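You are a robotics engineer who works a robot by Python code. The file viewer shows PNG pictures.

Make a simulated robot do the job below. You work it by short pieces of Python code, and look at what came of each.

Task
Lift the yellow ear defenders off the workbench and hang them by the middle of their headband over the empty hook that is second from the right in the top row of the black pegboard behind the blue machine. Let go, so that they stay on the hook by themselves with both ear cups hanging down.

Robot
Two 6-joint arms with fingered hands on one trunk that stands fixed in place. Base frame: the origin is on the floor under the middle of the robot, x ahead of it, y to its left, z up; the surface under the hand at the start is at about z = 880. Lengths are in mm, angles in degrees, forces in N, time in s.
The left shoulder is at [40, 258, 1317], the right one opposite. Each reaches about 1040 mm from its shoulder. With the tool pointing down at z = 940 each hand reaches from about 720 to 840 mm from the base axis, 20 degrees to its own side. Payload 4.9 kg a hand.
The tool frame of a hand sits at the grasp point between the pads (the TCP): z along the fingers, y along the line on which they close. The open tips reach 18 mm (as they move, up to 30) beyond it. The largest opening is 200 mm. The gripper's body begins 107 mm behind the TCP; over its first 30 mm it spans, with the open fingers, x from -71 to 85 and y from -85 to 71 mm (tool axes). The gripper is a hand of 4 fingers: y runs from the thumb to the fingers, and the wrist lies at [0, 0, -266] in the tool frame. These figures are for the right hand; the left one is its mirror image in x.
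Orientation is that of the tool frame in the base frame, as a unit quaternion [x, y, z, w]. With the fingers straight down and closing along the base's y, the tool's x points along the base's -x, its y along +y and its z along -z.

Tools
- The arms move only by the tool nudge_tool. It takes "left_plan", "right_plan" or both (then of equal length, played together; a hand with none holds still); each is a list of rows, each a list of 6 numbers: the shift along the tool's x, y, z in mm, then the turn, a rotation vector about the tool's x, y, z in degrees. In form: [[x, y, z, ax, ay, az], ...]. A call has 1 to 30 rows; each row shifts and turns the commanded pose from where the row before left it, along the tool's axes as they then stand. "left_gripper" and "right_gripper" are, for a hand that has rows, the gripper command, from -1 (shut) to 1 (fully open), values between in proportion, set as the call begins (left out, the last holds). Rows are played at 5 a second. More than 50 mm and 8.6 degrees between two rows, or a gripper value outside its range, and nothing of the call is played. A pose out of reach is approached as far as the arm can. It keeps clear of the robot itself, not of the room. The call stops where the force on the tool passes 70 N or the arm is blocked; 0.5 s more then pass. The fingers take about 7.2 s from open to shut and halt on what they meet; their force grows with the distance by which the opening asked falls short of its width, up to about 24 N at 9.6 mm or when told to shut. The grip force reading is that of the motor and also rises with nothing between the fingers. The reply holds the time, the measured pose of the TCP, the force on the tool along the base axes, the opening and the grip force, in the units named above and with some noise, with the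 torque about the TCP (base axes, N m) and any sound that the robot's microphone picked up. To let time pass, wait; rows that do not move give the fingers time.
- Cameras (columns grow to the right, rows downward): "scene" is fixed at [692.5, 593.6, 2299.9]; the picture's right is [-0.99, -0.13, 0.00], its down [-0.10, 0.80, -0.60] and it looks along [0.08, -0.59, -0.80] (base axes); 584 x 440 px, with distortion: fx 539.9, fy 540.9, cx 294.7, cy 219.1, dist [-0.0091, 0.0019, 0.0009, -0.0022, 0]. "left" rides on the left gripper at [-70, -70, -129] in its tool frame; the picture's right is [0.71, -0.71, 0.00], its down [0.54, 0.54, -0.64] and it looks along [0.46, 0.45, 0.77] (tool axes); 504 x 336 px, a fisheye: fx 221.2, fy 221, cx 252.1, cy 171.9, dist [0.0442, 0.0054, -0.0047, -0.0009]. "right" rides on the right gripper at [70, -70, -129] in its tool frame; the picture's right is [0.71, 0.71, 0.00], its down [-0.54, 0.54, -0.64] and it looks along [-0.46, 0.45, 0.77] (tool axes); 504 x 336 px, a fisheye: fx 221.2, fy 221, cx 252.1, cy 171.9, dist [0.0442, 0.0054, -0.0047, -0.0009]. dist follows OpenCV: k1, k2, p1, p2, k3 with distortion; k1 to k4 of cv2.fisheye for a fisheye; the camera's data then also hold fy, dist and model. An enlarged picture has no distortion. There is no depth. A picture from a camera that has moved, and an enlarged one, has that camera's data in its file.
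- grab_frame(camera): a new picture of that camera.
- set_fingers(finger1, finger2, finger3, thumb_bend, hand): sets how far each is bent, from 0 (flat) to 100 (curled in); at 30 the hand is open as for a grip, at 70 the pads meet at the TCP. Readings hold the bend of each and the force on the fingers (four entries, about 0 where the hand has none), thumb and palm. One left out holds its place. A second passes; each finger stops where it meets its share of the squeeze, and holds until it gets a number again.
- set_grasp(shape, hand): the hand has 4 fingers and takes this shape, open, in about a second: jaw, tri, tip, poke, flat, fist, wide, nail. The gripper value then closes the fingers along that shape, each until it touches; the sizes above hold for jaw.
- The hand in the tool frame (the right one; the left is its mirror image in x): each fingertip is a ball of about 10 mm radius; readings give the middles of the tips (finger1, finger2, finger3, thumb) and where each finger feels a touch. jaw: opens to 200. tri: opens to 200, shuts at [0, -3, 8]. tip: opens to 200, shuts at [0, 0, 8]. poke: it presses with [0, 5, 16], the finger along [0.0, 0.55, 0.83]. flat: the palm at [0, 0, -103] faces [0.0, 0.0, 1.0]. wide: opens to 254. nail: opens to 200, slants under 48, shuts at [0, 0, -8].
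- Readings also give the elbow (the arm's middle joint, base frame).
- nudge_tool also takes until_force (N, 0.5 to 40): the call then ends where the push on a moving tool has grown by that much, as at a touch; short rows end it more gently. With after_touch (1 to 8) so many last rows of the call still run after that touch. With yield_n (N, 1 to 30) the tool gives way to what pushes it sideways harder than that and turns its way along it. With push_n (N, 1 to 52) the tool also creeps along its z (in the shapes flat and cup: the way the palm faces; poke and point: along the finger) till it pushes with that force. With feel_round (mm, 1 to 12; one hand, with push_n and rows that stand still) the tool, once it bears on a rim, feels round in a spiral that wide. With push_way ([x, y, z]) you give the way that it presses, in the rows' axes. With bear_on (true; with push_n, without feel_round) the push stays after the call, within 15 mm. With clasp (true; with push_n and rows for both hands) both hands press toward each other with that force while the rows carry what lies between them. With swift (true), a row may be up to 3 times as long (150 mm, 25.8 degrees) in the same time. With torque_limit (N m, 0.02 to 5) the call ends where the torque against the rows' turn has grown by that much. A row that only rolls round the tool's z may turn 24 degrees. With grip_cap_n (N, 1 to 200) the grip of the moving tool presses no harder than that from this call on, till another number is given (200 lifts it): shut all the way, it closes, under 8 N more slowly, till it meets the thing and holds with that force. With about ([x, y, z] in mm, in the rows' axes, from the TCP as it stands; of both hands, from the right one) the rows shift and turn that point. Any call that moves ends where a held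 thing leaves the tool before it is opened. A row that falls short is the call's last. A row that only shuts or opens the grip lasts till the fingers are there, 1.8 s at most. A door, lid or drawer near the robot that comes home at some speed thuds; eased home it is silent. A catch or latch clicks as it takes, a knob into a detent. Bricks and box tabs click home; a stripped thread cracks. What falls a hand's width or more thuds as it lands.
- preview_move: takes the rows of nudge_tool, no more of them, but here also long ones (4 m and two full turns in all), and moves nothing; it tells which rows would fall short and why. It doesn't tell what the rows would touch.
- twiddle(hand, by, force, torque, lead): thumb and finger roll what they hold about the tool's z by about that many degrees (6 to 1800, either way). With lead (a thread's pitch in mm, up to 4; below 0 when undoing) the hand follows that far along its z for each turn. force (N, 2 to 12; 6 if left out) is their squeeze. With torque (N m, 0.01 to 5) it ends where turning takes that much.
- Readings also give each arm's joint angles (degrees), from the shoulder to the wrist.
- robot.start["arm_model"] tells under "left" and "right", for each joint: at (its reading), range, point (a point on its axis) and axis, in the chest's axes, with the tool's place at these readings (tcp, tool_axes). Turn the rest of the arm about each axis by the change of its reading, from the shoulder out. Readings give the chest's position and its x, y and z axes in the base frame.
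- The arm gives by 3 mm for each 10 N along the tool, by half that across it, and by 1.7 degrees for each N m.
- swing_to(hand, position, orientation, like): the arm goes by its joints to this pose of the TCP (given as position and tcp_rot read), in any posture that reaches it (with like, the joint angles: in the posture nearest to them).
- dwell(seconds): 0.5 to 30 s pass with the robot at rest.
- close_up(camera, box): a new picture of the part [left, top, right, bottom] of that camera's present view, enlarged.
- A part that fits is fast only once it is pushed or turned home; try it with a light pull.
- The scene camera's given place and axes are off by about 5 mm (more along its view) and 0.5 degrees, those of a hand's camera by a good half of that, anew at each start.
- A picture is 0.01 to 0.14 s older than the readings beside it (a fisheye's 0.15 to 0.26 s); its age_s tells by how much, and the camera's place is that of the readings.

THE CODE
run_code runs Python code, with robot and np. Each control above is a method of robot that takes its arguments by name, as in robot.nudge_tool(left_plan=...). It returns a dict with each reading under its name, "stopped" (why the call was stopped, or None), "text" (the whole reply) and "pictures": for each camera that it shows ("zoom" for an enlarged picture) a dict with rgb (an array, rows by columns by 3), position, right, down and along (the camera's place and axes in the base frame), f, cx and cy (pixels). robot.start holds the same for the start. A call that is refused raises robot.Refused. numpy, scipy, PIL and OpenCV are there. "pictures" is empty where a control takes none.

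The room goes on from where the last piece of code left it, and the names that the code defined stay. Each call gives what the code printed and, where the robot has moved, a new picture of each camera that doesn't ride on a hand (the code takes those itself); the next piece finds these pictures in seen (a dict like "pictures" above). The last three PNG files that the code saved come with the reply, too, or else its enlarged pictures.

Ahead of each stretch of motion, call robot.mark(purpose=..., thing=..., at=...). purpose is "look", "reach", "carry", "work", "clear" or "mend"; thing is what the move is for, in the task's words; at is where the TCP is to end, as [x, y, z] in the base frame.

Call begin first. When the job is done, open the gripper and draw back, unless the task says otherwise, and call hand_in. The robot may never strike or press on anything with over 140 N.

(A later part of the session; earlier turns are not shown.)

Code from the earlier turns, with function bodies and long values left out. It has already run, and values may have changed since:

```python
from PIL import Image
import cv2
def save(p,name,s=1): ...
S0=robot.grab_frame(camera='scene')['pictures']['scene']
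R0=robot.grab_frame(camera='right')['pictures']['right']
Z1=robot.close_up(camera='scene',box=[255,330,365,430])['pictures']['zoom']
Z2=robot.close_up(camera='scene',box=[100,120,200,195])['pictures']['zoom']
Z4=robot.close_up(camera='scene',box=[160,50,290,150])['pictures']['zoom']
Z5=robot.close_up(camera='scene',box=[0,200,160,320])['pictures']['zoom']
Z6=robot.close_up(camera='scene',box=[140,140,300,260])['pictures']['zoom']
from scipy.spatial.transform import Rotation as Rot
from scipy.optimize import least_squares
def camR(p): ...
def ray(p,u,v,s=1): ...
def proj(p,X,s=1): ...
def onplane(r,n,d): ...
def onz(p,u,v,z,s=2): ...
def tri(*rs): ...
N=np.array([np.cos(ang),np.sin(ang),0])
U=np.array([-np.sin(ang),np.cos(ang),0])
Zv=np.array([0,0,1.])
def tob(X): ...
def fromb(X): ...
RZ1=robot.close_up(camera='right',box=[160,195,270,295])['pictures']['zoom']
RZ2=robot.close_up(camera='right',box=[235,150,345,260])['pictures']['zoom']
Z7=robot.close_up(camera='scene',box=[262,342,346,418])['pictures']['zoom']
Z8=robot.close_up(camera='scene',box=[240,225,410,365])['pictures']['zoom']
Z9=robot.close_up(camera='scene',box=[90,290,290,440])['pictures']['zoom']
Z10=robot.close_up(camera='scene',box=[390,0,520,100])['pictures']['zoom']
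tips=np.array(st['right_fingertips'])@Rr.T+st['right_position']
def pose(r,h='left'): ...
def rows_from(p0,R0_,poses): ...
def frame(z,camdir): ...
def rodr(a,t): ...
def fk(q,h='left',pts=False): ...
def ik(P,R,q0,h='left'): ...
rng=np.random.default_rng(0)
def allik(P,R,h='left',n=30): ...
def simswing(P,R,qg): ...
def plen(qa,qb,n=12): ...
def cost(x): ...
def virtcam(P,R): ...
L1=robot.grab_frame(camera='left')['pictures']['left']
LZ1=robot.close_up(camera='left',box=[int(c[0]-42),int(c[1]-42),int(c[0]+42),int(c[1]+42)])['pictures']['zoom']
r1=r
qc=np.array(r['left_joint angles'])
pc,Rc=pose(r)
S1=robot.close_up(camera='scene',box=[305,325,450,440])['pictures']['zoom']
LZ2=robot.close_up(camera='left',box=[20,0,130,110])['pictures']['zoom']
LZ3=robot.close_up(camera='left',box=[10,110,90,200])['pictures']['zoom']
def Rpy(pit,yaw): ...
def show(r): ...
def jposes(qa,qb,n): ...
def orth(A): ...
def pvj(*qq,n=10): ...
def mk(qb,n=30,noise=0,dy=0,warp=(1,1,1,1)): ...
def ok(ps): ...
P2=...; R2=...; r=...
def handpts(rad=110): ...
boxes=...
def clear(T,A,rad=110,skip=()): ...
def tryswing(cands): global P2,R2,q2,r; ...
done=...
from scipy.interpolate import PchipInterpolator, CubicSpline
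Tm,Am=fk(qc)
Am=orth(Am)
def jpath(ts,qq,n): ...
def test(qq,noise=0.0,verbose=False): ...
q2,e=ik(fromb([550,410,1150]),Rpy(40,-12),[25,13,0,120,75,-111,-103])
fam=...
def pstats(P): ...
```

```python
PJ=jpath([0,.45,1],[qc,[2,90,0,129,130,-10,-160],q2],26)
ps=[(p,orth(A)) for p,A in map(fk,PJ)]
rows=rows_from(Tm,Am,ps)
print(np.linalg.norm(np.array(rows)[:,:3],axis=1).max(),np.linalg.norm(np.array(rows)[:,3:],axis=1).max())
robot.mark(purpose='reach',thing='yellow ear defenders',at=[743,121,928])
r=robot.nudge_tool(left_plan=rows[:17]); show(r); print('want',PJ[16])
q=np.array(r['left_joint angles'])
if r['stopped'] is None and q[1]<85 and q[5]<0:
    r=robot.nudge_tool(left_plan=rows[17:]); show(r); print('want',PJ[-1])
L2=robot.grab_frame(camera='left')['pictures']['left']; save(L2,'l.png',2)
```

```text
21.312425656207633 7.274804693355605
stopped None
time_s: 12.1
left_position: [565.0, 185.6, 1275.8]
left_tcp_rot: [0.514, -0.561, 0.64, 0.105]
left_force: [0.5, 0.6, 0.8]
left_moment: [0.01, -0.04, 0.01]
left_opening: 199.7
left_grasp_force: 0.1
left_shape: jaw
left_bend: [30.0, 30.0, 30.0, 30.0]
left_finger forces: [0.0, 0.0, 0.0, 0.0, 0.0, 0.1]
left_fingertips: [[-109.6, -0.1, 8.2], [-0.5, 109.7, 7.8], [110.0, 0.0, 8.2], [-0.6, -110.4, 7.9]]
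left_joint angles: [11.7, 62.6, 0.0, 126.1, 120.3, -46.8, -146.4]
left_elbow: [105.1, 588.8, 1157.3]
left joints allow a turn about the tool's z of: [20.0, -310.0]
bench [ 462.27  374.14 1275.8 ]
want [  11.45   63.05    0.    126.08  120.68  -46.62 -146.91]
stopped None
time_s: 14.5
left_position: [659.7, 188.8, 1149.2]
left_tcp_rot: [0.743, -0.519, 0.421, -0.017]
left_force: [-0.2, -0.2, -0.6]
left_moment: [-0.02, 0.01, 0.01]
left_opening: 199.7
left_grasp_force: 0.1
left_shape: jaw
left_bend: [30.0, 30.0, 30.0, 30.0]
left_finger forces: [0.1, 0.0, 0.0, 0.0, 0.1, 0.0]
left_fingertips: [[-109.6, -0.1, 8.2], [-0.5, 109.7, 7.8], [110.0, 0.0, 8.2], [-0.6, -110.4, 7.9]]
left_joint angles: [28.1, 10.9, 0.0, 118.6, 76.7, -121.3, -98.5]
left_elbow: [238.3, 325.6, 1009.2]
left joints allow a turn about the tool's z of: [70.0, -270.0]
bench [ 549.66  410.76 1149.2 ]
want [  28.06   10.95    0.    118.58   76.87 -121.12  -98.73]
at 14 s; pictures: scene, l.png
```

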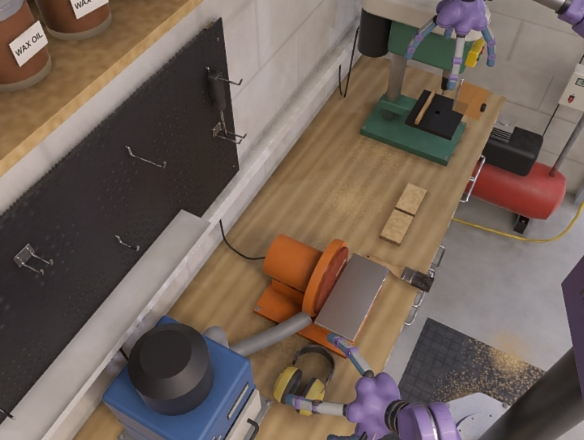

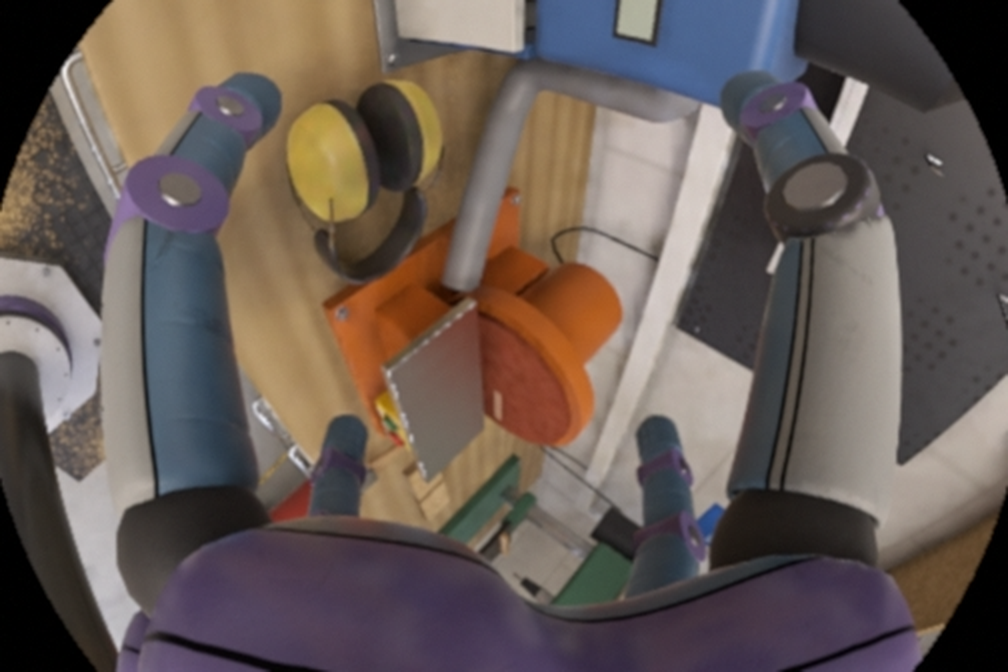

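```python
r2=r
LZ4=robot.close_up(camera='left',box=[128,30,240,148])['pictures']['zoom']; save(LZ4,'z1.png',2)
LZ5=robot.close_up(camera='left',box=[175,0,295,100])['pictures']['zoom']; save(LZ5,'z2.png',2)
LZ6=robot.close_up(camera='left',box=[150,85,310,245])['pictures']['zoom']; save(LZ6,'z3.png',2)
```

```text
at 14 s; pictures: z1.png, z2.png, z3.png
```

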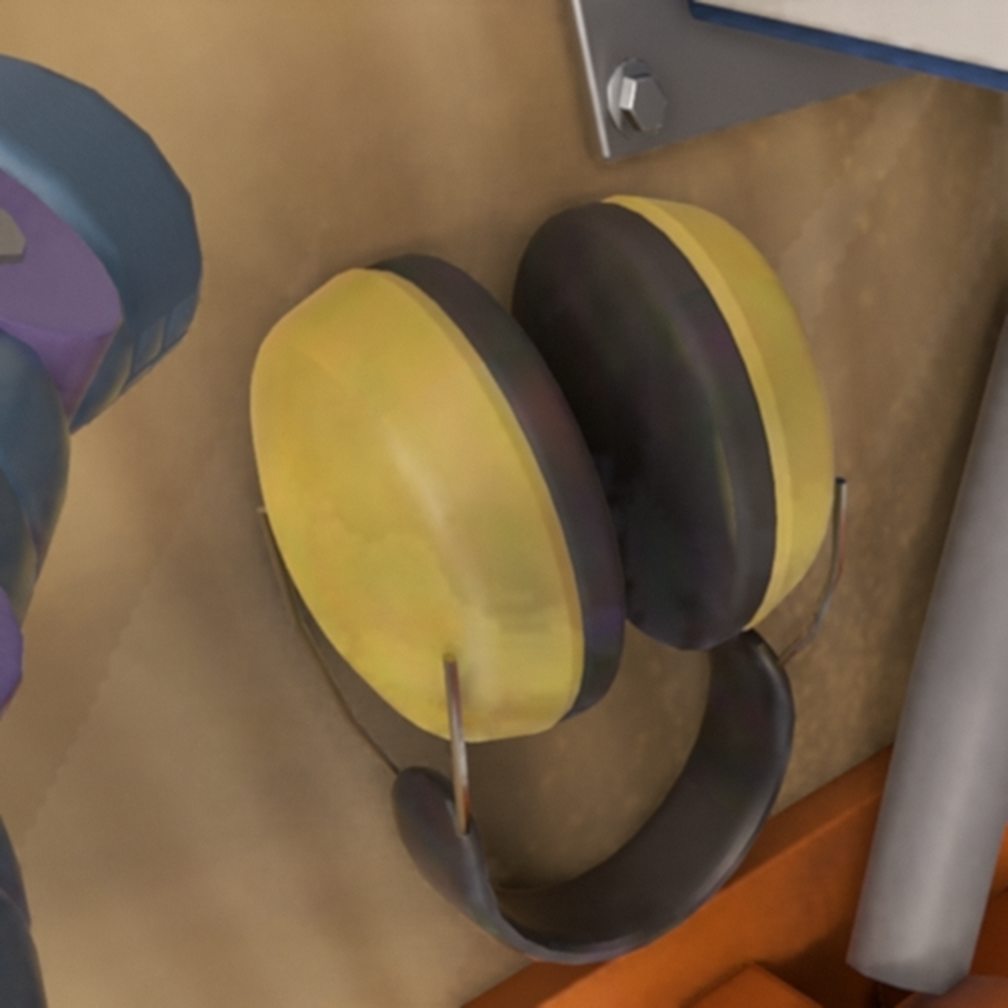

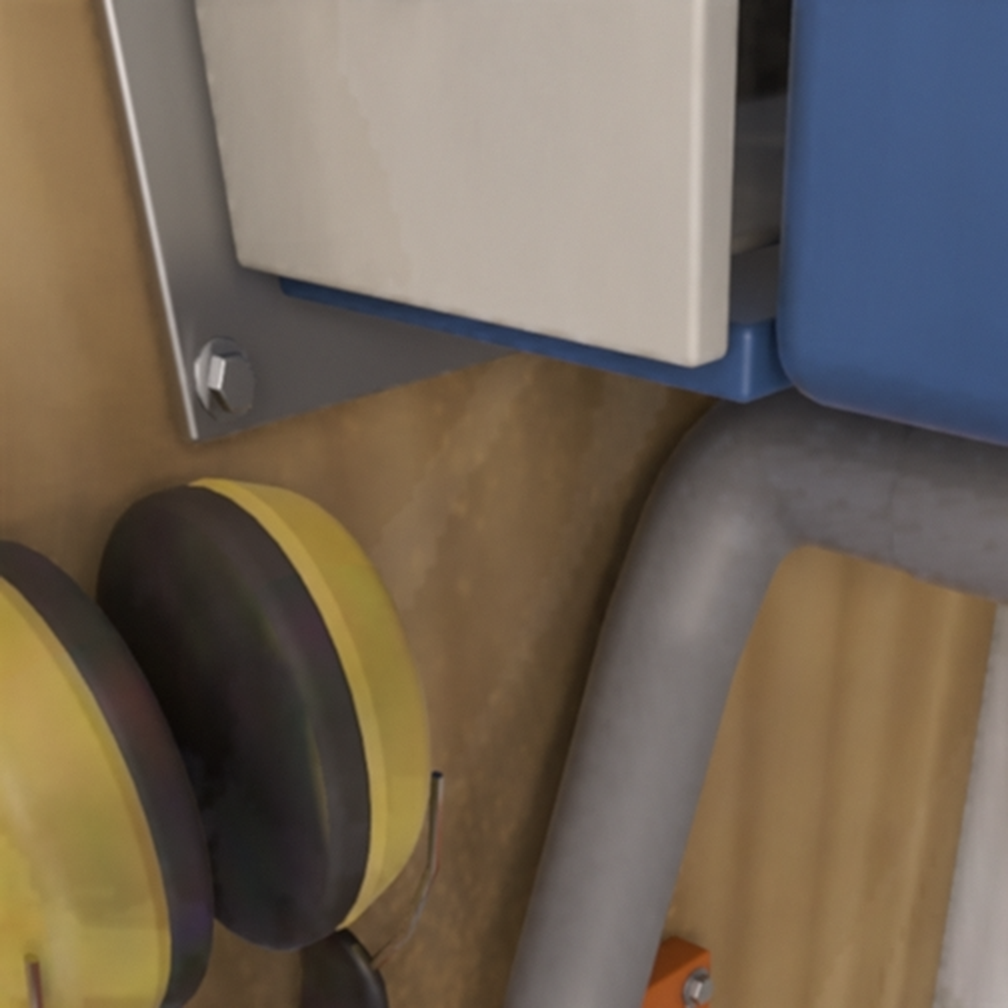

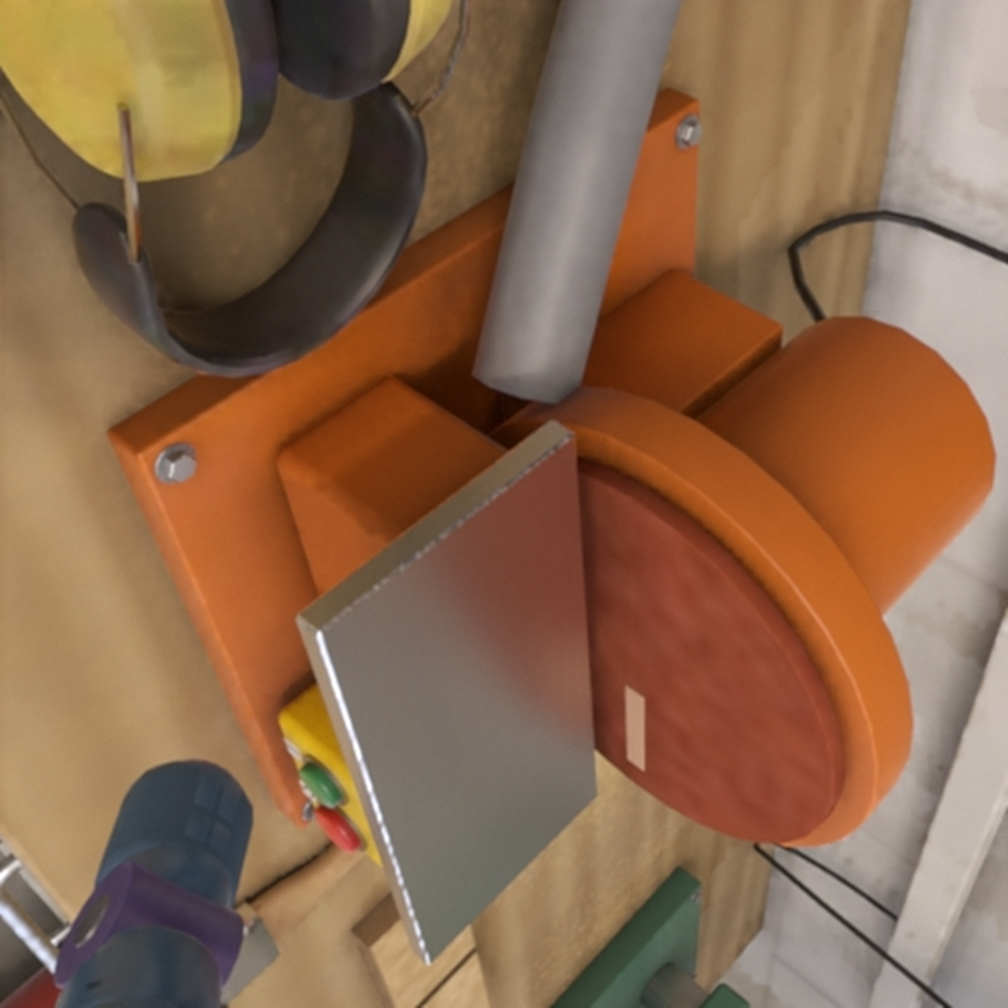

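```python
# views: picture -> (mount, pose id)
V={}
def reg(ps,mount,pid):
    for p in ps: V[id(p)]=(mount,pid)
reg([S0,Z1,Z2,Z4,Z5,Z6,Z7,Z8,Z9,Z10,S1],'s',None); reg([R0,RZ1,RZ2],'r',None); reg([L1,LZ1,LZ2,LZ3],'l',1); reg([L2,LZ4,LZ5,LZ6],'l',2)
obs={
'screw':[(Z6,684,198),(RZ1,323,509)],
'tfb':[(Z8,764,176),(RZ2,494,316),(LZ6,596,794)],
'tff':[(Z8,992,277),(RZ2,772,232),(LZ6,429,962)],
'tnb':[(Z8,515,614),(RZ2,646,656),(LZ6,574,433)],
'tnf':[(Z8,763,733),(LZ6,317,629)],
'brush':[(Z8,855,198),(RZ2,461,8)],
'bolt1':[(Z7,1058,107),(LZ6,177,464)],
'bolt2':[(Z8,156,522),(LZ6,690,133)],
'bolt3':[(Z7,156,694),(LZ4,648,101)],
'plate':[(Z7,219,686),(LZ4,607,157)],
'drawerb':[(Z1,150,688),(LZ5,240,266)],
'drawert':[(Z1,130,535),(LZ5,693,365)],
'b1':[(Z2,331,325),(LZ1,440,505)],'b2':[(Z2,366,407),(LZ1,383,508)],'b3':[(Z2,738,556),(LZ1,455,604)],'tip':[(Z2,758,501),(LZ1,529,619)],
'laba':[(Z9,922,540),(LZ2,891,903)],
'pivFar':[(Z7,327,357),(LZ4,841,481)],
'pivNear':[(Z7,778,602),(LZ4,450,659)],
'endNear':[(Z7,879,411),(LZ4,463,832)],
'endFar':[(Z7,470,195),(LZ4,783,661)],
'pivNearLow':[(LZ3,410,610),(LZ4,261,510)],
}
tipsL=np.array(r1['left_fingertips'])@Rc.T+pc
known=[(Z10,895,555,tips[0]),(Z10,547,760,tips[1]),(Z10,169,496,tips[2]),(Z10,515,314,tips[3]),(S1,402,373,tipsL[1]),(S1,432,117,tipsL[2]),(S1,141,702,tipsL[3])]
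def corr(p,x,key=None):
    m,pid=key or V[id(p)]; i={'s':0,'r':6,'l':12}[m]; d=x[i:i+6].copy()
    if pid: d=d+x[12+6*pid:18+6*pid]
    M=camR(p); c=dict(p); M2=M@Rot.from_rotvec(np.radians(d[3:])).as_matrix()
    c.update(position=p['position']+M@d[:3],right=M2[:,0],down=M2[:,1],along=M2[:,2]); return c
def BA(npid):
    sig=np.r_[[4,4,7,.4,.4,.4],[2.5,2.5,3,.25,.25,.25]*2,[.6,.6,.6,.07,.07,.07]*npid]
    def f(x):
        out=[x/sig]
        for k,o in obs.items():
            rs=[ray(corr(p,x),u,v,2) for p,u,v in o]; X,_=tri(*rs)
            for a,d in rs: out.append(np.cross(X-a,d)/.5)
        for p,u,v,X in known:
            a,d=ray(corr(p,x),u,v,2); out.append(np.cross(X-a,d)/1.0)
        return np.concatenate(out)
    s=least_squares(f,np.zeros(len(sig))); return s.x
xb=BA(2); print(xb.reshape(-1,6))
PT={}
for k,o in obs.items():
    X,e=tri(*[ray(corr(p,xb),u,v,2) for p,u,v in o]); PT[k]=X; print(k,tob(X),e)
```

```text
[[ -4.94  -2.94 -11.42  -0.04   0.1    0.11]
 [ -2.32   0.18  -3.88  -0.04  -0.27   0.03]
 [  2.01  -1.81   4.57  -0.19  -0.     0.24]
 [ -0.04  -0.37  -0.03   0.07   0.    -0.05]
 [  0.16   0.27   0.21  -0.09  -0.     0.06]]
screw [1081.6   -29.97 1159.79] [0.2, 0.2]
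tfb [689.56 -26.78 995.77] [0.4, 0.2, 0.5]
tff [576.82 -25.99 995.92] [0.1, 0.0, 0.1]
tnb [691.23 222.17 996.37] [0.1, 0.1, 0.1]
tnf [577.86 221.17 994.37] [0.4, 0.4]
brush [ 664.54 -102.68  891.37] [0.2, 0.2]
bolt1 [595.84 215.59 896.48] [0.7, 0.7]
bolt2 [876.84 214.09 896.37] [0.0, 0.0]
bolt3 [718.69 434.1  884.4 ] [0.4, 0.4]
plate [708.11 424.2  878.7 ] [0.3, 0.3]
drawerb [725.34 454.49 883.5 ] [0.5, 0.5]
drawert [ 724.92  454.06 1013.13] [0.3, 0.3]
b1 [1076.64  303.44 1543.17] [0.1, 0.1]
b2 [1074.86  303.17 1524.21] [0.3, 0.3]
b3 [ 996.88  303.3  1526.81] [0.2, 0.2]
tip [ 987.54  303.62 1545.79] [0.3, 0.3]
laba [ 734.64  475.17 1113.54] [0.0, 0.0]
pivFar [709.76 367.33 947.82] [0.0, 0.0]
pivNear [596.41 369.12 948.26] [0.3, 0.3]
endNear [598.97 309.3  917.11] [0.5, 0.5]
endFar [705.07 309.25 919.22] [0.5, 0.5]
pivNearLow [585.5  392.85 911.08] [0.1, 0.1]
at 14 s; pictures: none, as the robot has not moved
```

```python
cZ7=corr(Z7,xb); cL4=corr(LZ4,xb); cL3=corr(LZ3,xb)
lo=onplane(ray(cL4,261,510,2),N,596.4); print(tob(lo),tob(onplane(ray(cL3,410,610,2),N,596.4)))
d=tob(PT['pivNear']-lo); print(d,np.degrees(np.arctan2(-d[1],d[2])))
def objframe(c,yaw,tilt):
    Y=-U*np.cos(np.radians(yaw))+N*np.sin(np.radians(yaw)); X=np.cross(Y,Zv)
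    t=np.radians(tilt); Y2=Y*np.cos(t)-Zv*np.sin(t); return fromb(c),np.array([X,Y2,np.cross(X,Y2)]).T
def rings(par):
    th=np.linspace(0,2*np.pi,60); out=[]
    for s in (1,-1):
        for x,k in par['prof']: out.append(np.c_[np.full(60,s*x),par['a']*k*np.cos(th),par['b']*k*np.sin(th)])
    th=np.radians(np.linspace(-15,195,60))
    for z in (-par['w'],par['w']): out.append(np.c_[par['rx']*np.cos(th),par['yc']+par['ry']*np.sin(th),np.full(60,z)])
    return out
def draw(p,curves,name,col=(255,0,0),extra=[]):
    im=cv2.resize(p['rgb'],None,fx=2,fy=2,interpolation=cv2.INTER_CUBIC)
    for cs,cc in [(curves,col),(extra,(0,255,0))]:
        for c in cs:
            u=proj(p,c,2); cv2.polylines(im,[np.round(np.clip(u,-1e4,1e4)).astype(np.int32)],False,cc,1,cv2.LINE_AA)
    Image.fromarray(im).save(name)
par=dict(a=51,b=41,prof=[(13,.93),(28,1),(54,.84),(64,.3)],w=17,rx=55,ry=55,yc=82)
Oc,OR=objframe([653.3,376.5,917],-0.5,12)
cv=[c@OR.T+Oc for c in rings(par)]
draw(cZ7,cv,'z1.png'); draw(cL4,cv,'z2.png')
```

```text
[596.4  380.2  881.82] [596.4  383.46 888.76]
[  0.01 -11.08  66.44] 9.468240675229534
at 14 s; pictures: z1.png, z2.png
```

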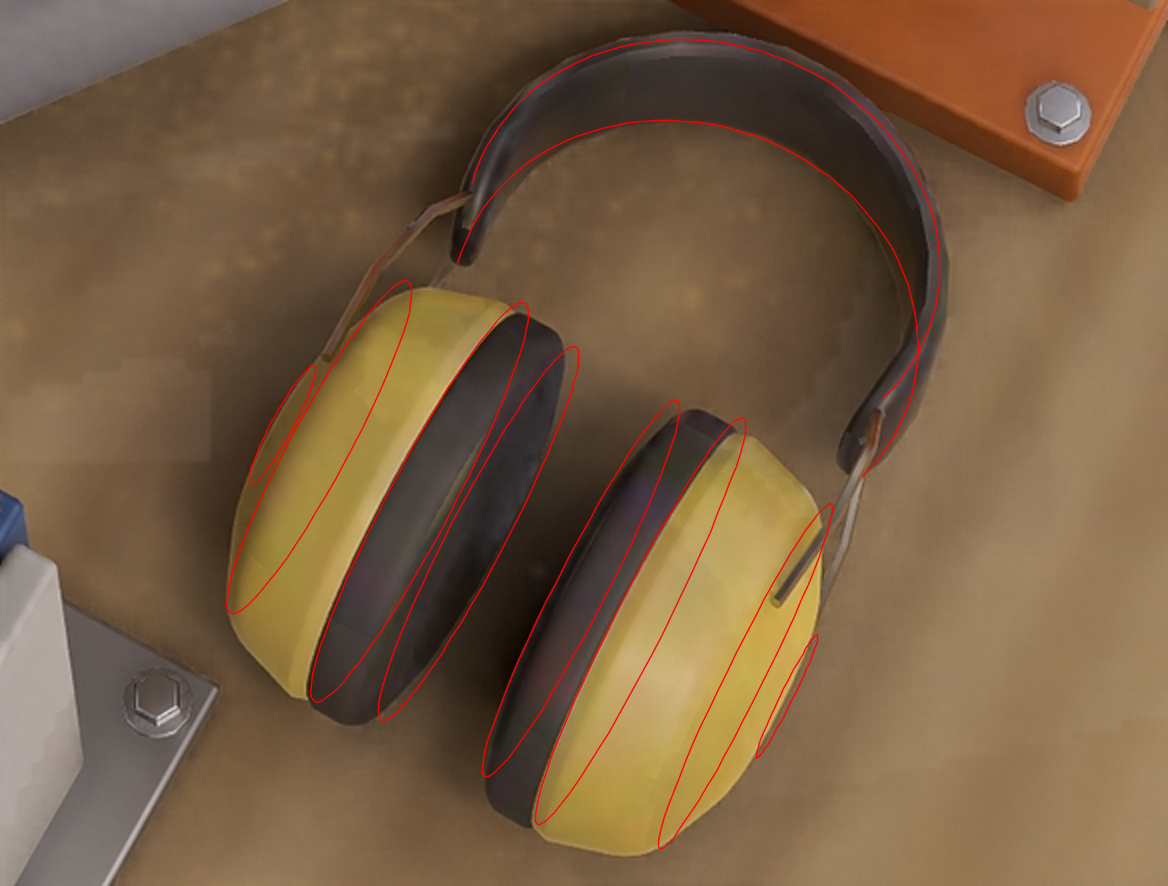

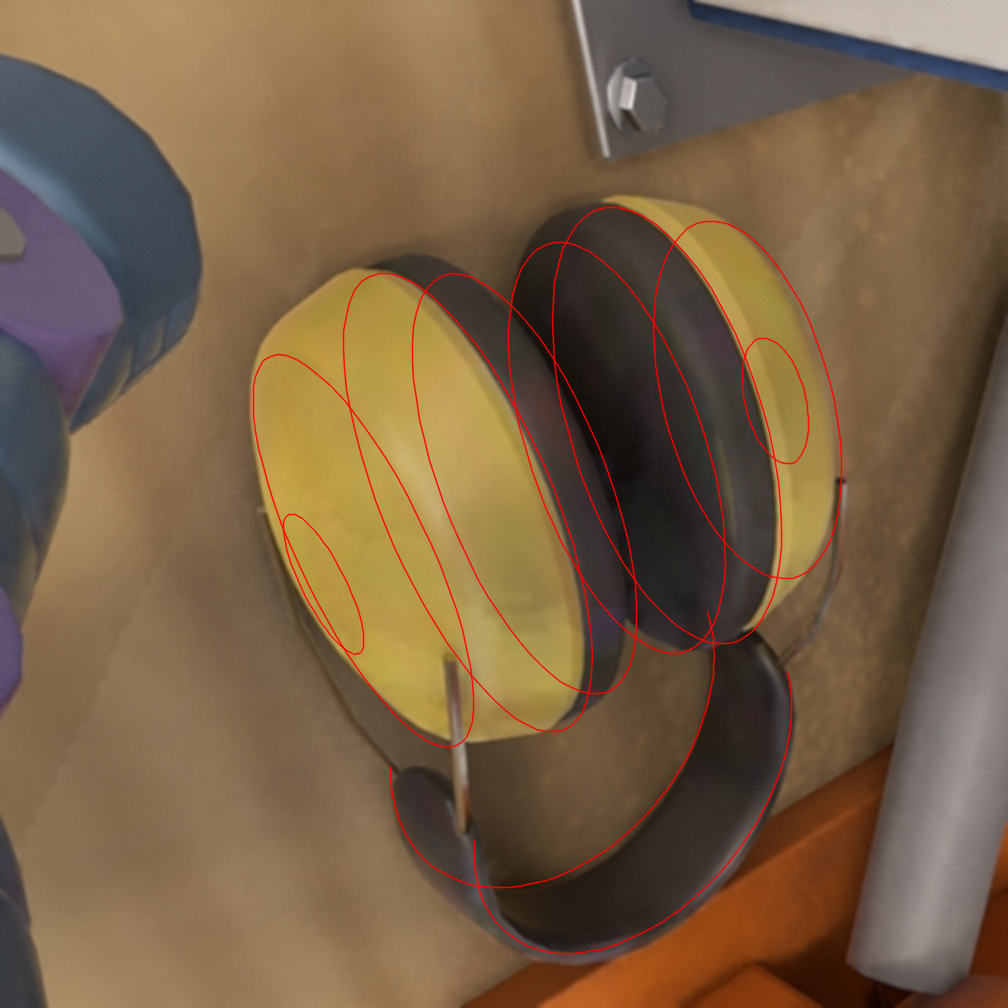

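```python
par.update(yc=83.5)
Oc,OR=objframe([653.3,378,916],-0.5,10.5)
def dirv(a): return N*np.cos(np.radians(a))+U*np.sin(np.radians(a))
Rg=frame(-Zv+.06*N-.052*U,dirv(111))
Pg=Oc-Rg[:,2]*7
print(Pg,tob(Pg))
def bez(C,t):
    C=[np.array(c,float) for c in C]
    while len(C)>1: C=[a+(b-a)*t for a,b in zip(C[:-1],C[1:])]
    return C[0]
def slerp(A,Bm,t): return A@Rot.from_rotvec(t*Rot.from_matrix(A.T@Bm).as_rotvec()).as_matrix()
def ease(t): t=np.clip(t,0,1); return t*t*(3-2*t)
def track(ps,q,rad=90,skip=(),every=1):
    for i,(p,A) in enumerate(ps):
        q,e=ik(p,A,q)
        if i%every==0 or i==len(ps)-1: print(i,tob(p).round(0),q.round(0),round(e,1),clear(p,A,rad if np.isscalar(rad) else rad[i],skip))
    return q
boxes['blue']=([724,443,870],[990,668,1170])
pc,Rc=pose(r); qc=np.array(r['left_joint angles'])
Ppre=Pg-Rg[:,2]*85
n=18
ps=[(bez([pc,fromb([615,392,1110]),Ppre-Rg[:,2]*45,Ppre],ease(t)),slerp(Rc,Rg,ease(t))) for t in np.linspace(0,1,n+1)[1:]]
q=track(ps,qc,rad=[max(87,110-2.7*i) for i in range(n)])
track([(Pg,Rg)],q,87,skip=('ear',))
rows=rows_from(pc,Rc,ps); print(np.linalg.norm(np.array(rows)[:,3:],axis=1).max())
print(robot.preview_move(left_plan=rows+[[0,0,85,0,0,0]])['text'])
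for rad in (87,76,65):
    print(rad,(np.array([[rad,0,16],[0,rad,16],[-rad,0,16],[0,-rad,16]])@Rg.T+Pg-Oc)@OR)
```

```text
[744.69 121.86 922.98] [652.88 378.36 922.98]
0 [ 551.  410. 1148.] [  28.   10.    0.  118.   76. -122.  -98.] 0.0 (94, 'blue')
1 [ 556.  409. 1145.] [  29.    8.    0.  117.   76. -124.  -97.] 0.0 (90, 'blue')
2 [ 564.  407. 1140.] [  30.    6.    0.  115.   74. -127.  -96.] 0.0 (83, 'blue')
3 [ 573.  404. 1134.] [  32.    3.    0.  113.   72. -131.  -95.] 0.0 (75, 'blue')
4 [ 583.  401. 1125.] [  34.   -0.    0.  110.   70. -134.  -93.] 0.0 (66, 'blue')
5 [ 594.  398. 1116.] [  36.   -3.    0.  106.   68. -137.  -91.] 0.0 (58, 'blue')
6 [ 604.  396. 1105.] [  37.   -5.    0.  102.   65. -139.  -89.] 0.0 (49, 'blue')
7 [ 614.  393. 1093.] [  39.   -7.    0.   98.   63. -141.  -86.] 0.0 (42, 'blue')
8 [ 622.  391. 1081.] [  42.   -8.    0.   93.   61. -143.  -84.] 0.0 (37, 'blue')
9 [ 630.  389. 1068.] [  44.   -9.    0.   88.   60. -144.  -81.] 0.0 (32, 'blue')
10 [ 635.  387. 1056.] [  46.  -10.    0.   83.   59. -145.  -78.] 0.0 (28, 'blue')
11 [ 640.  386. 1045.] [  48.  -10.    0.   78.   58. -146.  -76.] 0.0 (26, 'blue')
12 [ 643.  385. 1034.] [  49.  -11.    0.   73.   58. -147.  -73.] 0.0 (25, 'blue')
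13 [ 645.  384. 1025.] [  51.  -11.    0.   69.   57. -147.  -71.] 0.0 (25, 'blue')
14 [ 647.  383. 1018.] [  53.  -11.    0.   65.   57. -147.  -70.] 0.0 (22, 'ear')
15 [ 647.  383. 1012.] [  54.  -11.    0.   62.   57. -147.  -69.] 0.0 (20, 'ear')
16 [ 648.  383. 1009.] [  55.  -11.    0.   60.   57. -147.  -68.] 0.0 (19, 'ear')
17 [ 648.  383. 1008.] [  55.  -11.    0.   60.   57. -147.  -68.] 0.0 (18, 'ear')
0 [653. 378. 923.] [  51.  -11.    0.   54.   43. -129.  -81.] 0.0 (13, 'bench')
4.352025721716215
every row is in reach
left fingertips at the last pose, as now bent (base frame): [[667.0, 197.0, 908.0], [668.0, 42.0, 919.0], [823.0, 43.0, 925.0], [823.0, 198.0, 914.0]]
87 [[-80.08  34.93   4.05]
 [ 34.31  80.08   7.75]
 [ 79.   -30.76 -21.53]
 [-35.4  -75.9  -25.22]]
76 [[-70.03  30.78   2.44]
 [ 29.91  70.22   5.66]
 [ 68.94 -26.6  -19.91]
 [-30.99 -66.04 -23.14]]
65 [[-59.97  26.63   0.82]
 [ 25.5   60.36   3.58]
 [ 58.88 -22.45 -18.29]
 [-26.58 -56.18 -21.05]]
at 14 s; pictures: scene
```

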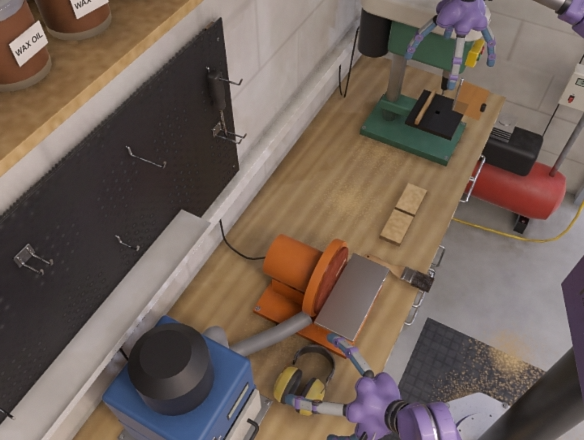

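```python
n=14
ps=[(bez([pc,fromb([612,392,1110]),Ppre-Rg[:,2]*45,Ppre],ease(t)),slerp(Rc,Rg,ease(t))) for t in np.linspace(0,1,n+1)[1:]]
robot.mark(purpose='reach',thing='yellow ear defenders',at=[float(v) for v in Pg.round()])
r=robot.nudge_tool(left_plan=rows_from(pc,Rc,ps),left_gripper=0.54); show(r)
r3=r
L3=robot.grab_frame(camera='left')['pictures']['left']
LZ7=robot.close_up(camera='left',box=[150,50,350,250])['pictures']['zoom']
cv=[c@OR.T+Oc for c in rings(par)]
pc,Rc=pose(r); ft=np.array(r['left_fingertips'])
ex=[np.array([t+[0,0,d] for d in np.linspace(0,85,10)])@Rc.T+pc for t in ft]
th=np.linspace(0,2*np.pi,30)
ex+=[(t+np.c_[10*np.cos(th),10*np.sin(th),np.full(30,85)])@Rc.T+pc for t in ft]
draw(corr(L3,xb,('l',None)),cv,'l.png',extra=ex); draw(corr(LZ7,xb,('l',None)),cv,'z1.png',extra=ex)
```

```text
stopped None
time_s: 17.6
left_position: [742.2, 127.5, 1008.3]
left_tcp_rot: [0.924, -0.38, 0.031, 0.025]
left_force: [-0.6, 0.5, 0.4]
left_moment: [-0.01, -0.05, -0.03]
left_opening: 151.0
left_grasp_force: 0.0
left_shape: jaw
left_bend: [39.0, 39.0, 39.0, 40.0]
left_finger forces: [0.0, 0.0, 0.0, 0.0, 0.1, 0.1]
left_fingertips: [[-86.1, 0.1, 7.2], [0.2, 87.1, 7.5], [86.0, 0.4, 8.5], [0.5, -86.9, 8.0]]
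left_joint angles: [55.2, -10.8, 0.0, 59.6, 56.9, -147.3, -67.5]
left_elbow: [361.5, 186.6, 1134.7]
left joints allow a turn about the tool's z of: [100.0, -240.0]
bench [ 648.55  382.75 1008.3 ]
at 18 s; pictures: scene, l.png, z1.png
```

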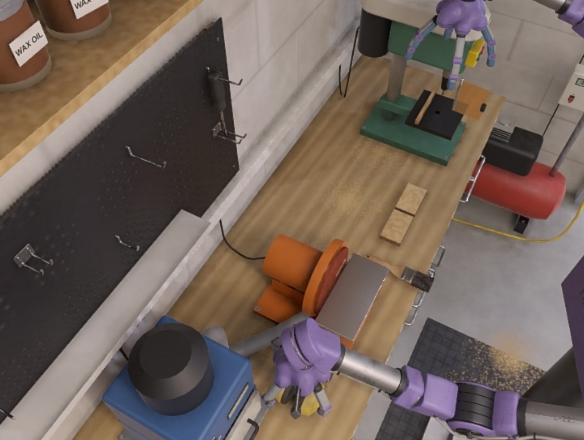

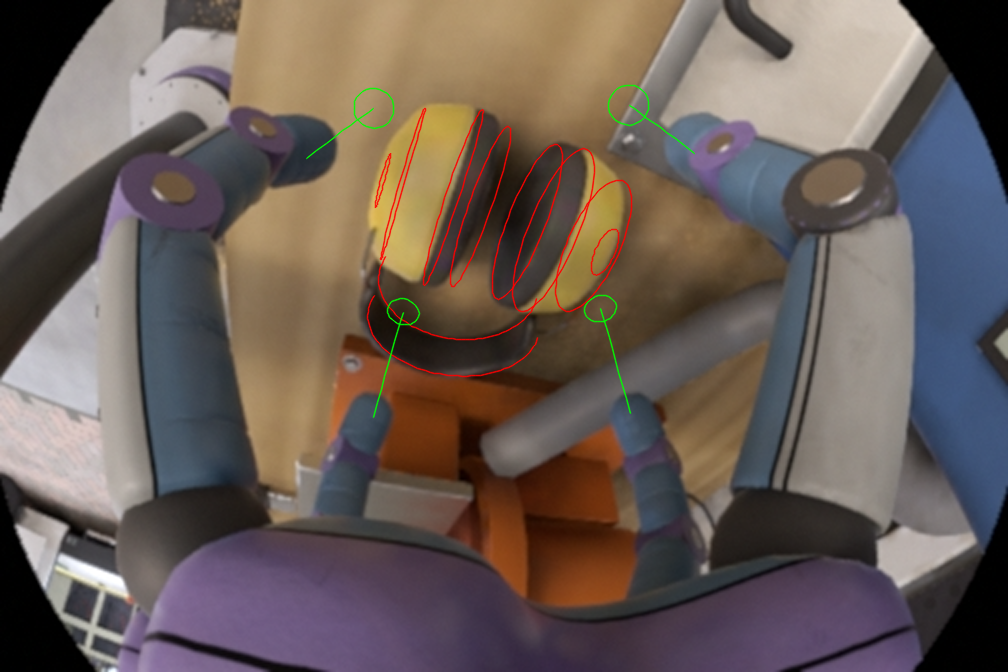

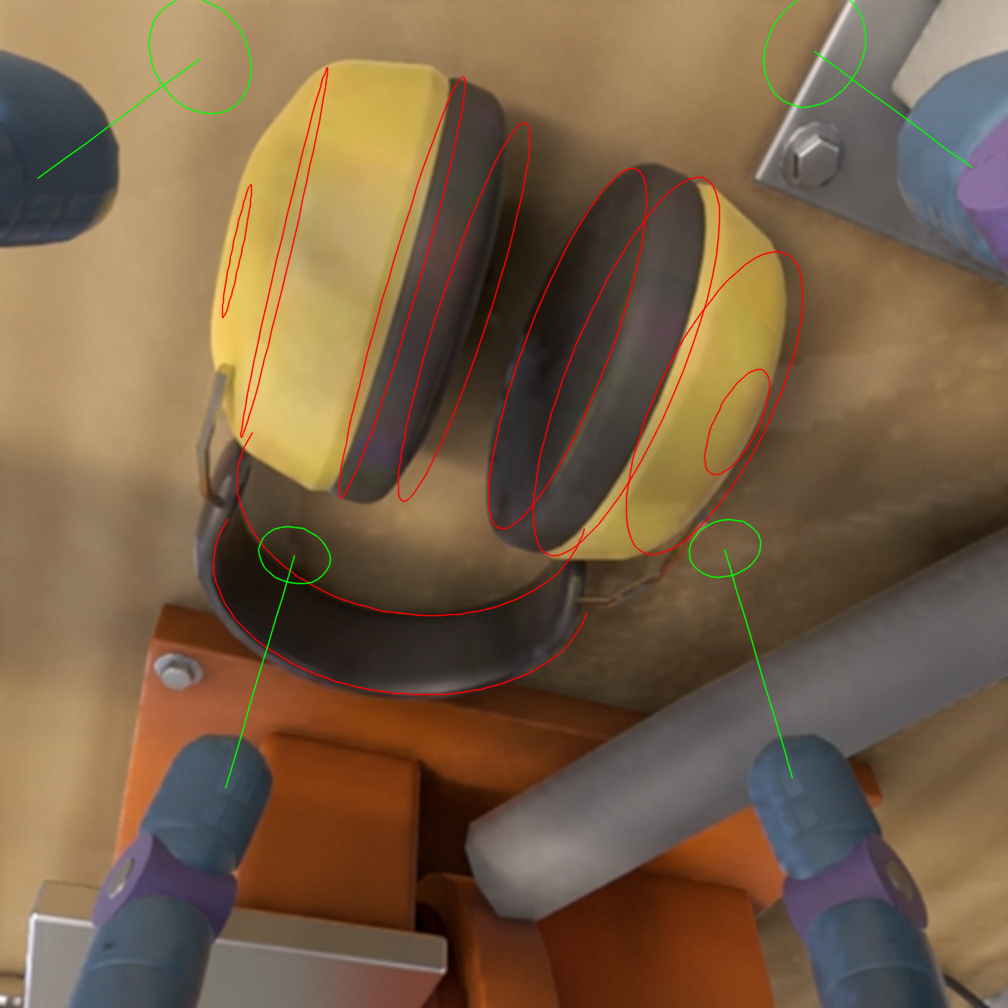

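```python
reg([L3,LZ7],'l',3)
obs['plate'].append((LZ7,757,181)); obs['bolt3'].append((LZ7,819,156)); obs['bolt1'].append((LZ7,174,672))
obs['pivNear'].append((LZ7,225,372)); obs['endNear'].append((LZ7,217,503)); obs['endFar'].append((LZ7,581,599))
obs['tnb'].append((LZ7,446,939)); obs['tnf'].append((LZ7,33,916)); obs['drawerb'].append((LZ7,894,82))
obs.pop('pivNearLow')
t3=ft@Rc.T+pc
known+=[(LZ7,226,781,t3[1]),(LZ7,797,781,t3[2])]
print(proj(LZ7,t3,2))
xb=BA(3); print(xb.reshape(-1,6))
for k,o in obs.items():
    X,e=tri(*[ray(corr(p,xb),u,v,2) for p,u,v in o]); PT[k]=X; print(k,tob(X),e)
LZ8=robot.close_up(camera='left',box=[110,35,194,119])['pictures']['zoom']
LZ9=robot.close_up(camera='left',box=[310,35,394,119])['pictures']['zoom']
sph=lambda c,p:(lambda d:c+10.5*(np.outer(np.cos(th),(lambda a:a/np.linalg.norm(a))(np.cross(d,[1,0,0])))+np.outer(np.sin(th),np.cross(d,(lambda a:a/np.linalg.norm(a))(np.cross(d,[1,0,0]))))))((c-p['position'])/np.linalg.norm(c-p['position']))
for p,nm in [(LZ7,'z1.png'),(LZ8,'z2.png'),(LZ9,'z3.png')]:
    c=corr(p,xb,('l',3)); draw(c,[sph(t,c) for t in t3],nm)
```

```text
[[ 71.55 182.4 ]
 [239.4  777.97]
 [794.72 771.16]
 [971.38 175.85]]
[[-9.5  -3.59 -9.68 -0.11  0.34 -0.05]
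 [-1.4  -0.15 -4.17  0.39 -0.36  0.1 ]
 [ 2.54 -1.27  5.76 -0.19 -0.33  0.08]
 [-0.11 -0.53 -0.08  0.09 -0.01 -0.05]
 [-0.15  0.55  0.88 -0.05 -0.08  0.02]
 [ 0.41 -0.09 -0.57 -0.06  0.06  0.03]]
screw [1081.7   -32.59 1154.02] [0.4, 0.4]
tfb [688.22 -30.16 991.38] [0.3, 0.3, 0.6]
tff [575.25 -29.41 992.17] [0.5, 0.3, 0.5]
tnb [690.47 219.29 989.19] [0.6, 0.5, 3.1, 3.7]
tnf [575.61 221.45 995.59] [0.5, 1.5, 1.2]
brush [ 662.7  -106.36  886.44] [0.3, 0.3]
bolt1 [592.27 216.48 898.8 ] [1.3, 1.3, 1.1]
bolt2 [874.93 212.11 891.99] [0.0, 0.0]
bolt3 [715.81 433.31 883.06] [0.7, 0.1, 0.6]
plate [705.87 422.71 876.97] [0.3, 0.6, 0.8]
drawerb [722.79 453.56 882.34] [0.6, 0.8, 0.5]
drawert [ 722.98  452.85 1011.5 ] [0.0, 0.0]
b1 [1078.28  302.39 1538.57] [0.0, 0.0]
b2 [1076.37  302.15 1519.64] [0.4, 0.4]
b3 [ 998.28  302.33 1522.66] [0.2, 0.2]
tip [ 989.06  302.64 1541.67] [0.3, 0.3]
laba [ 733.12  474.65 1112.22] [0.1, 0.1]
pivFar [707.52 366.21 946.06] [0.1, 0.1]
pivNear [594.13 368.31 948.63] [0.6, 0.4, 0.7]
endNear [596.05 309.2  918.2 ] [0.7, 0.6, 0.5]
endFar [702.8  308.13 917.67] [0.5, 0.6, 0.5]
at 18 s; pictures: z1.png, z2.png, z3.png
```

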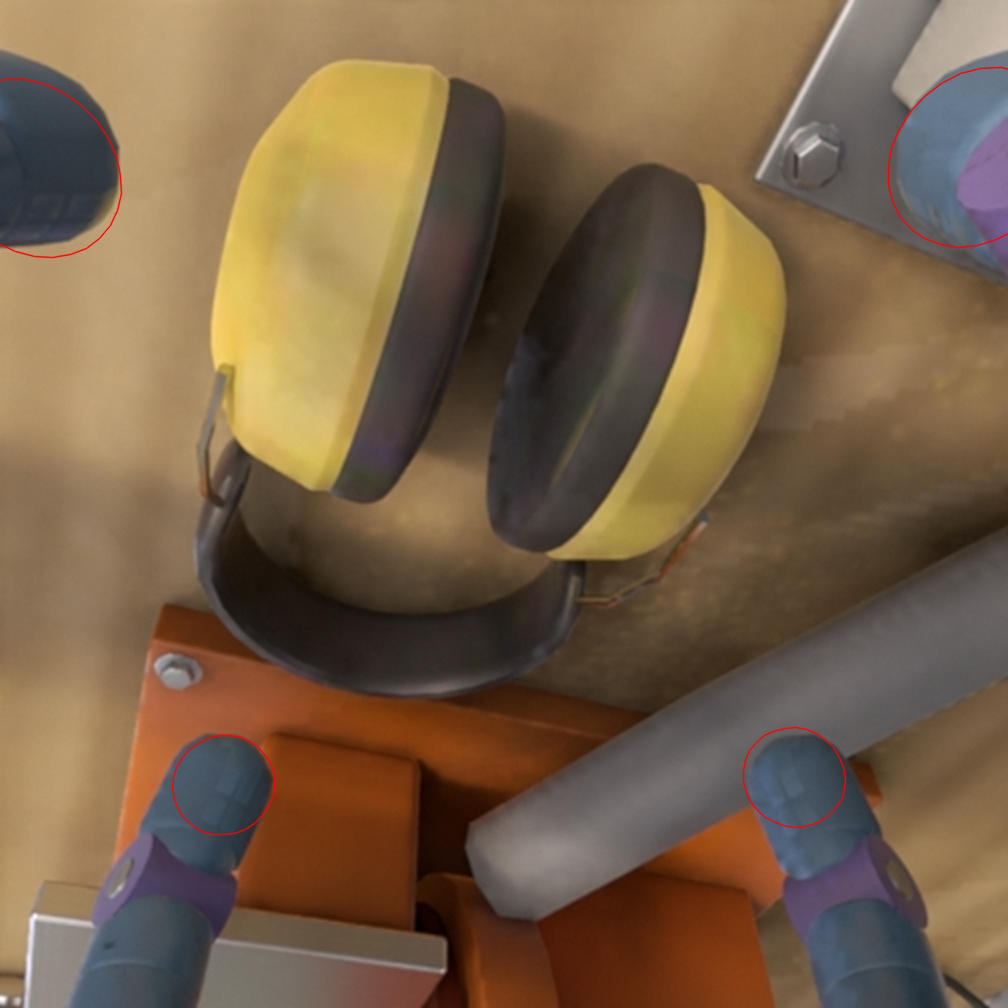

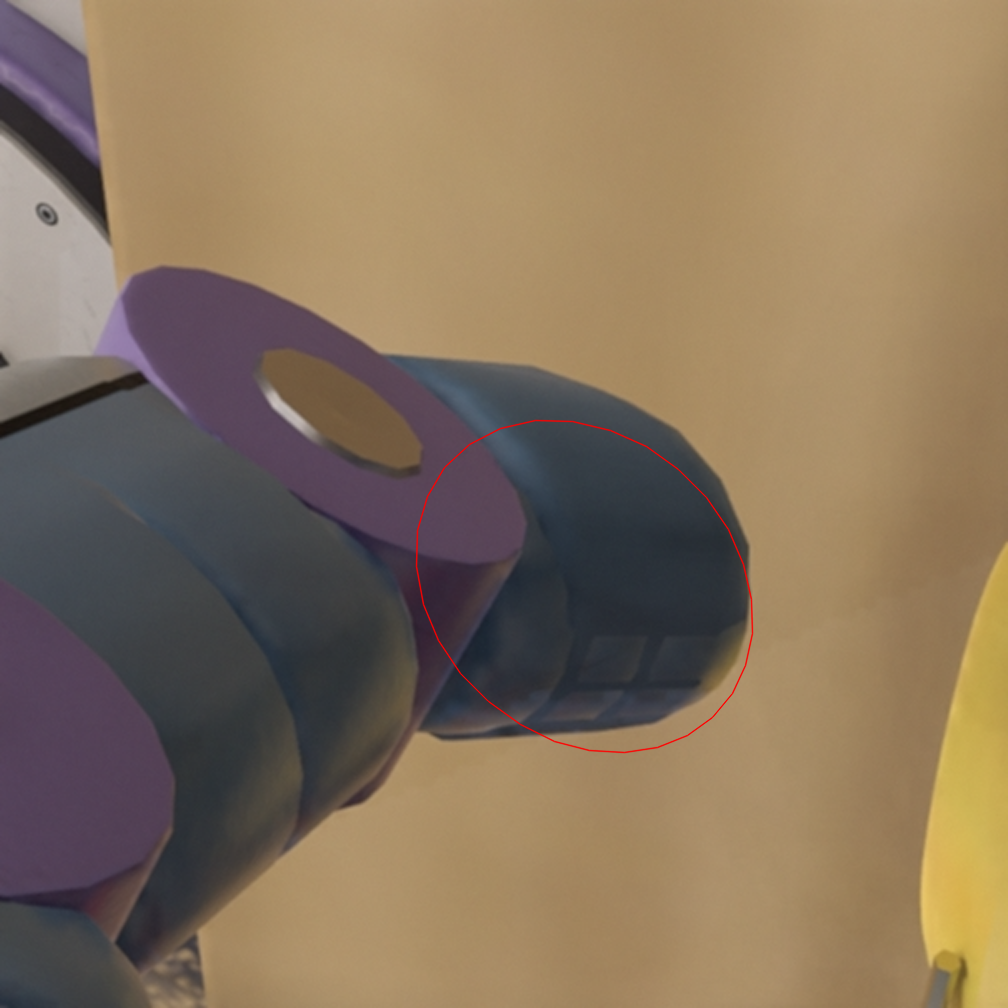

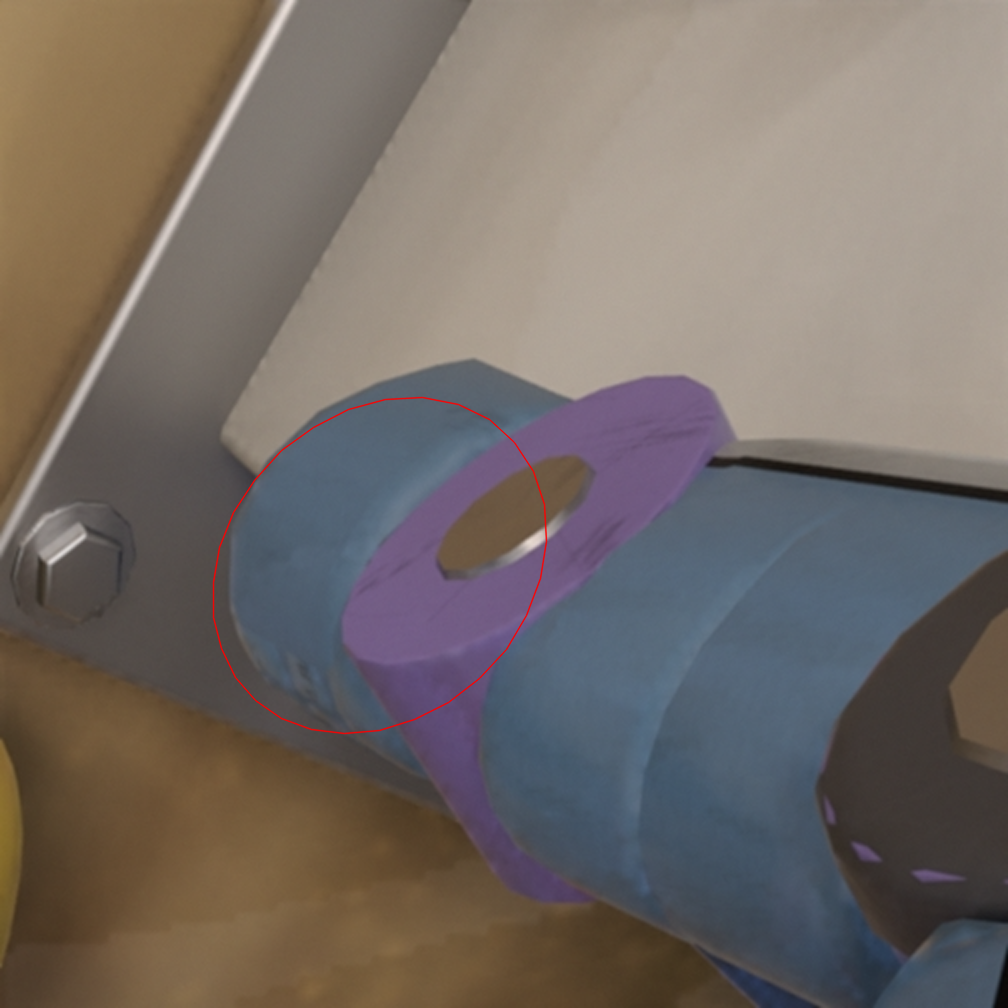

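```python
def BA(sv):
    sig=np.r_[[4,4,7,.4,.4,.4],[2,2,3,.25,.25,.25]*2,np.concatenate([[a]*3+[b]*3 for a,b in sv])]
    def f(x):
        out=[x/sig]
        for k,o in obs.items():
            rs=[ray(corr(p,x),u,v,2) for p,u,v in o]; X,_=tri(*rs)
            for a,d in rs: out.append(np.cross(X-a,d)/.5)
        for p,u,v,X in known:
            a,d=ray(corr(p,x),u,v,2); out.append(np.cross(X-a,d)/1.0)
        return np.concatenate(out)
    s=least_squares(f,np.zeros(len(sig)),loss='soft_l1',f_scale=1.5); return s.x
xb=BA([(1,.15),(3,.5),(1,.2)]); print(xb.reshape(-1,6))
for k,o in obs.items():
    X,e=tri(*[ray(corr(p,xb),u,v,2) for p,u,v in o]); PT[k]=X; print(k,tob(X),e)
print(proj(corr(LZ7,xb),[PT['tnb'],PT['tnf'],PT['bolt1']],2))
```

```text
[[-10.78  -1.67  -8.35  -0.03   0.39  -0.06]
 [ -0.85  -0.22  -4.15   0.31  -0.37   0.09]
 [  0.89  -0.8    5.27  -0.05   0.09   0.15]
 [ -0.04  -0.27   0.03   0.09   0.    -0.07]
 [  2.46   1.55   1.07  -0.14  -0.5    0.22]
 [  0.01  -0.09   0.23  -0.2    0.13   0.21]]
screw [1081.06  -32.1  1155.13] [0.2, 0.2]
tfb [687.96 -29.81 992.5 ] [0.1, 0.2, 0.3]
tff [575.13 -29.   993.03] [0.3, 0.2, 0.3]
tnb [690.33 219.59 990.42] [0.7, 0.7, 3.6, 4.4]
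tnf [575.92 220.84 995.38] [0.4, 0.7, 0.5]
brush [ 662.58 -106.    887.96] [0.2, 0.2]
bolt1 [593.06 215.5  898.03] [0.9, 0.7, 0.7]
bolt2 [874.   212.83 895.22] [0.0, 0.0]
bolt3 [715.17 433.69 886.97] [0.8, 0.2, 0.8]
plate [705.29 423.2  880.98] [0.3, 0.6, 0.6]
drawerb [722.13 453.79 886.25] [0.6, 0.8, 0.2]
drawert [ 722.56  452.87 1014.33] [0.3, 0.3]
b1 [1074.94  305.36 1541.83] [0.1, 0.1]
b2 [1073.12  305.03 1522.92] [0.2, 0.2]
b3 [ 995.71  304.93 1525.6 ] [0.2, 0.2]
tip [ 986.5   305.27 1544.55] [0.3, 0.3]
laba [ 732.95  474.68 1113.54] [0.1, 0.1]
pivFar [707.16 366.56 948.96] [0.2, 0.2]
pivNear [594.41 368.42 950.11] [0.4, 0.2, 0.4]
endNear [596.61 308.88 918.55] [0.4, 0.2, 0.2]
endFar [702.83 308.42 919.49] [0.7, 0.4, 0.4]
[[446.36 954.41]
 [ 33.21 914.01]
 [175.82 671.06]]
at 18 s; pictures: none, as the robot has not moved
```

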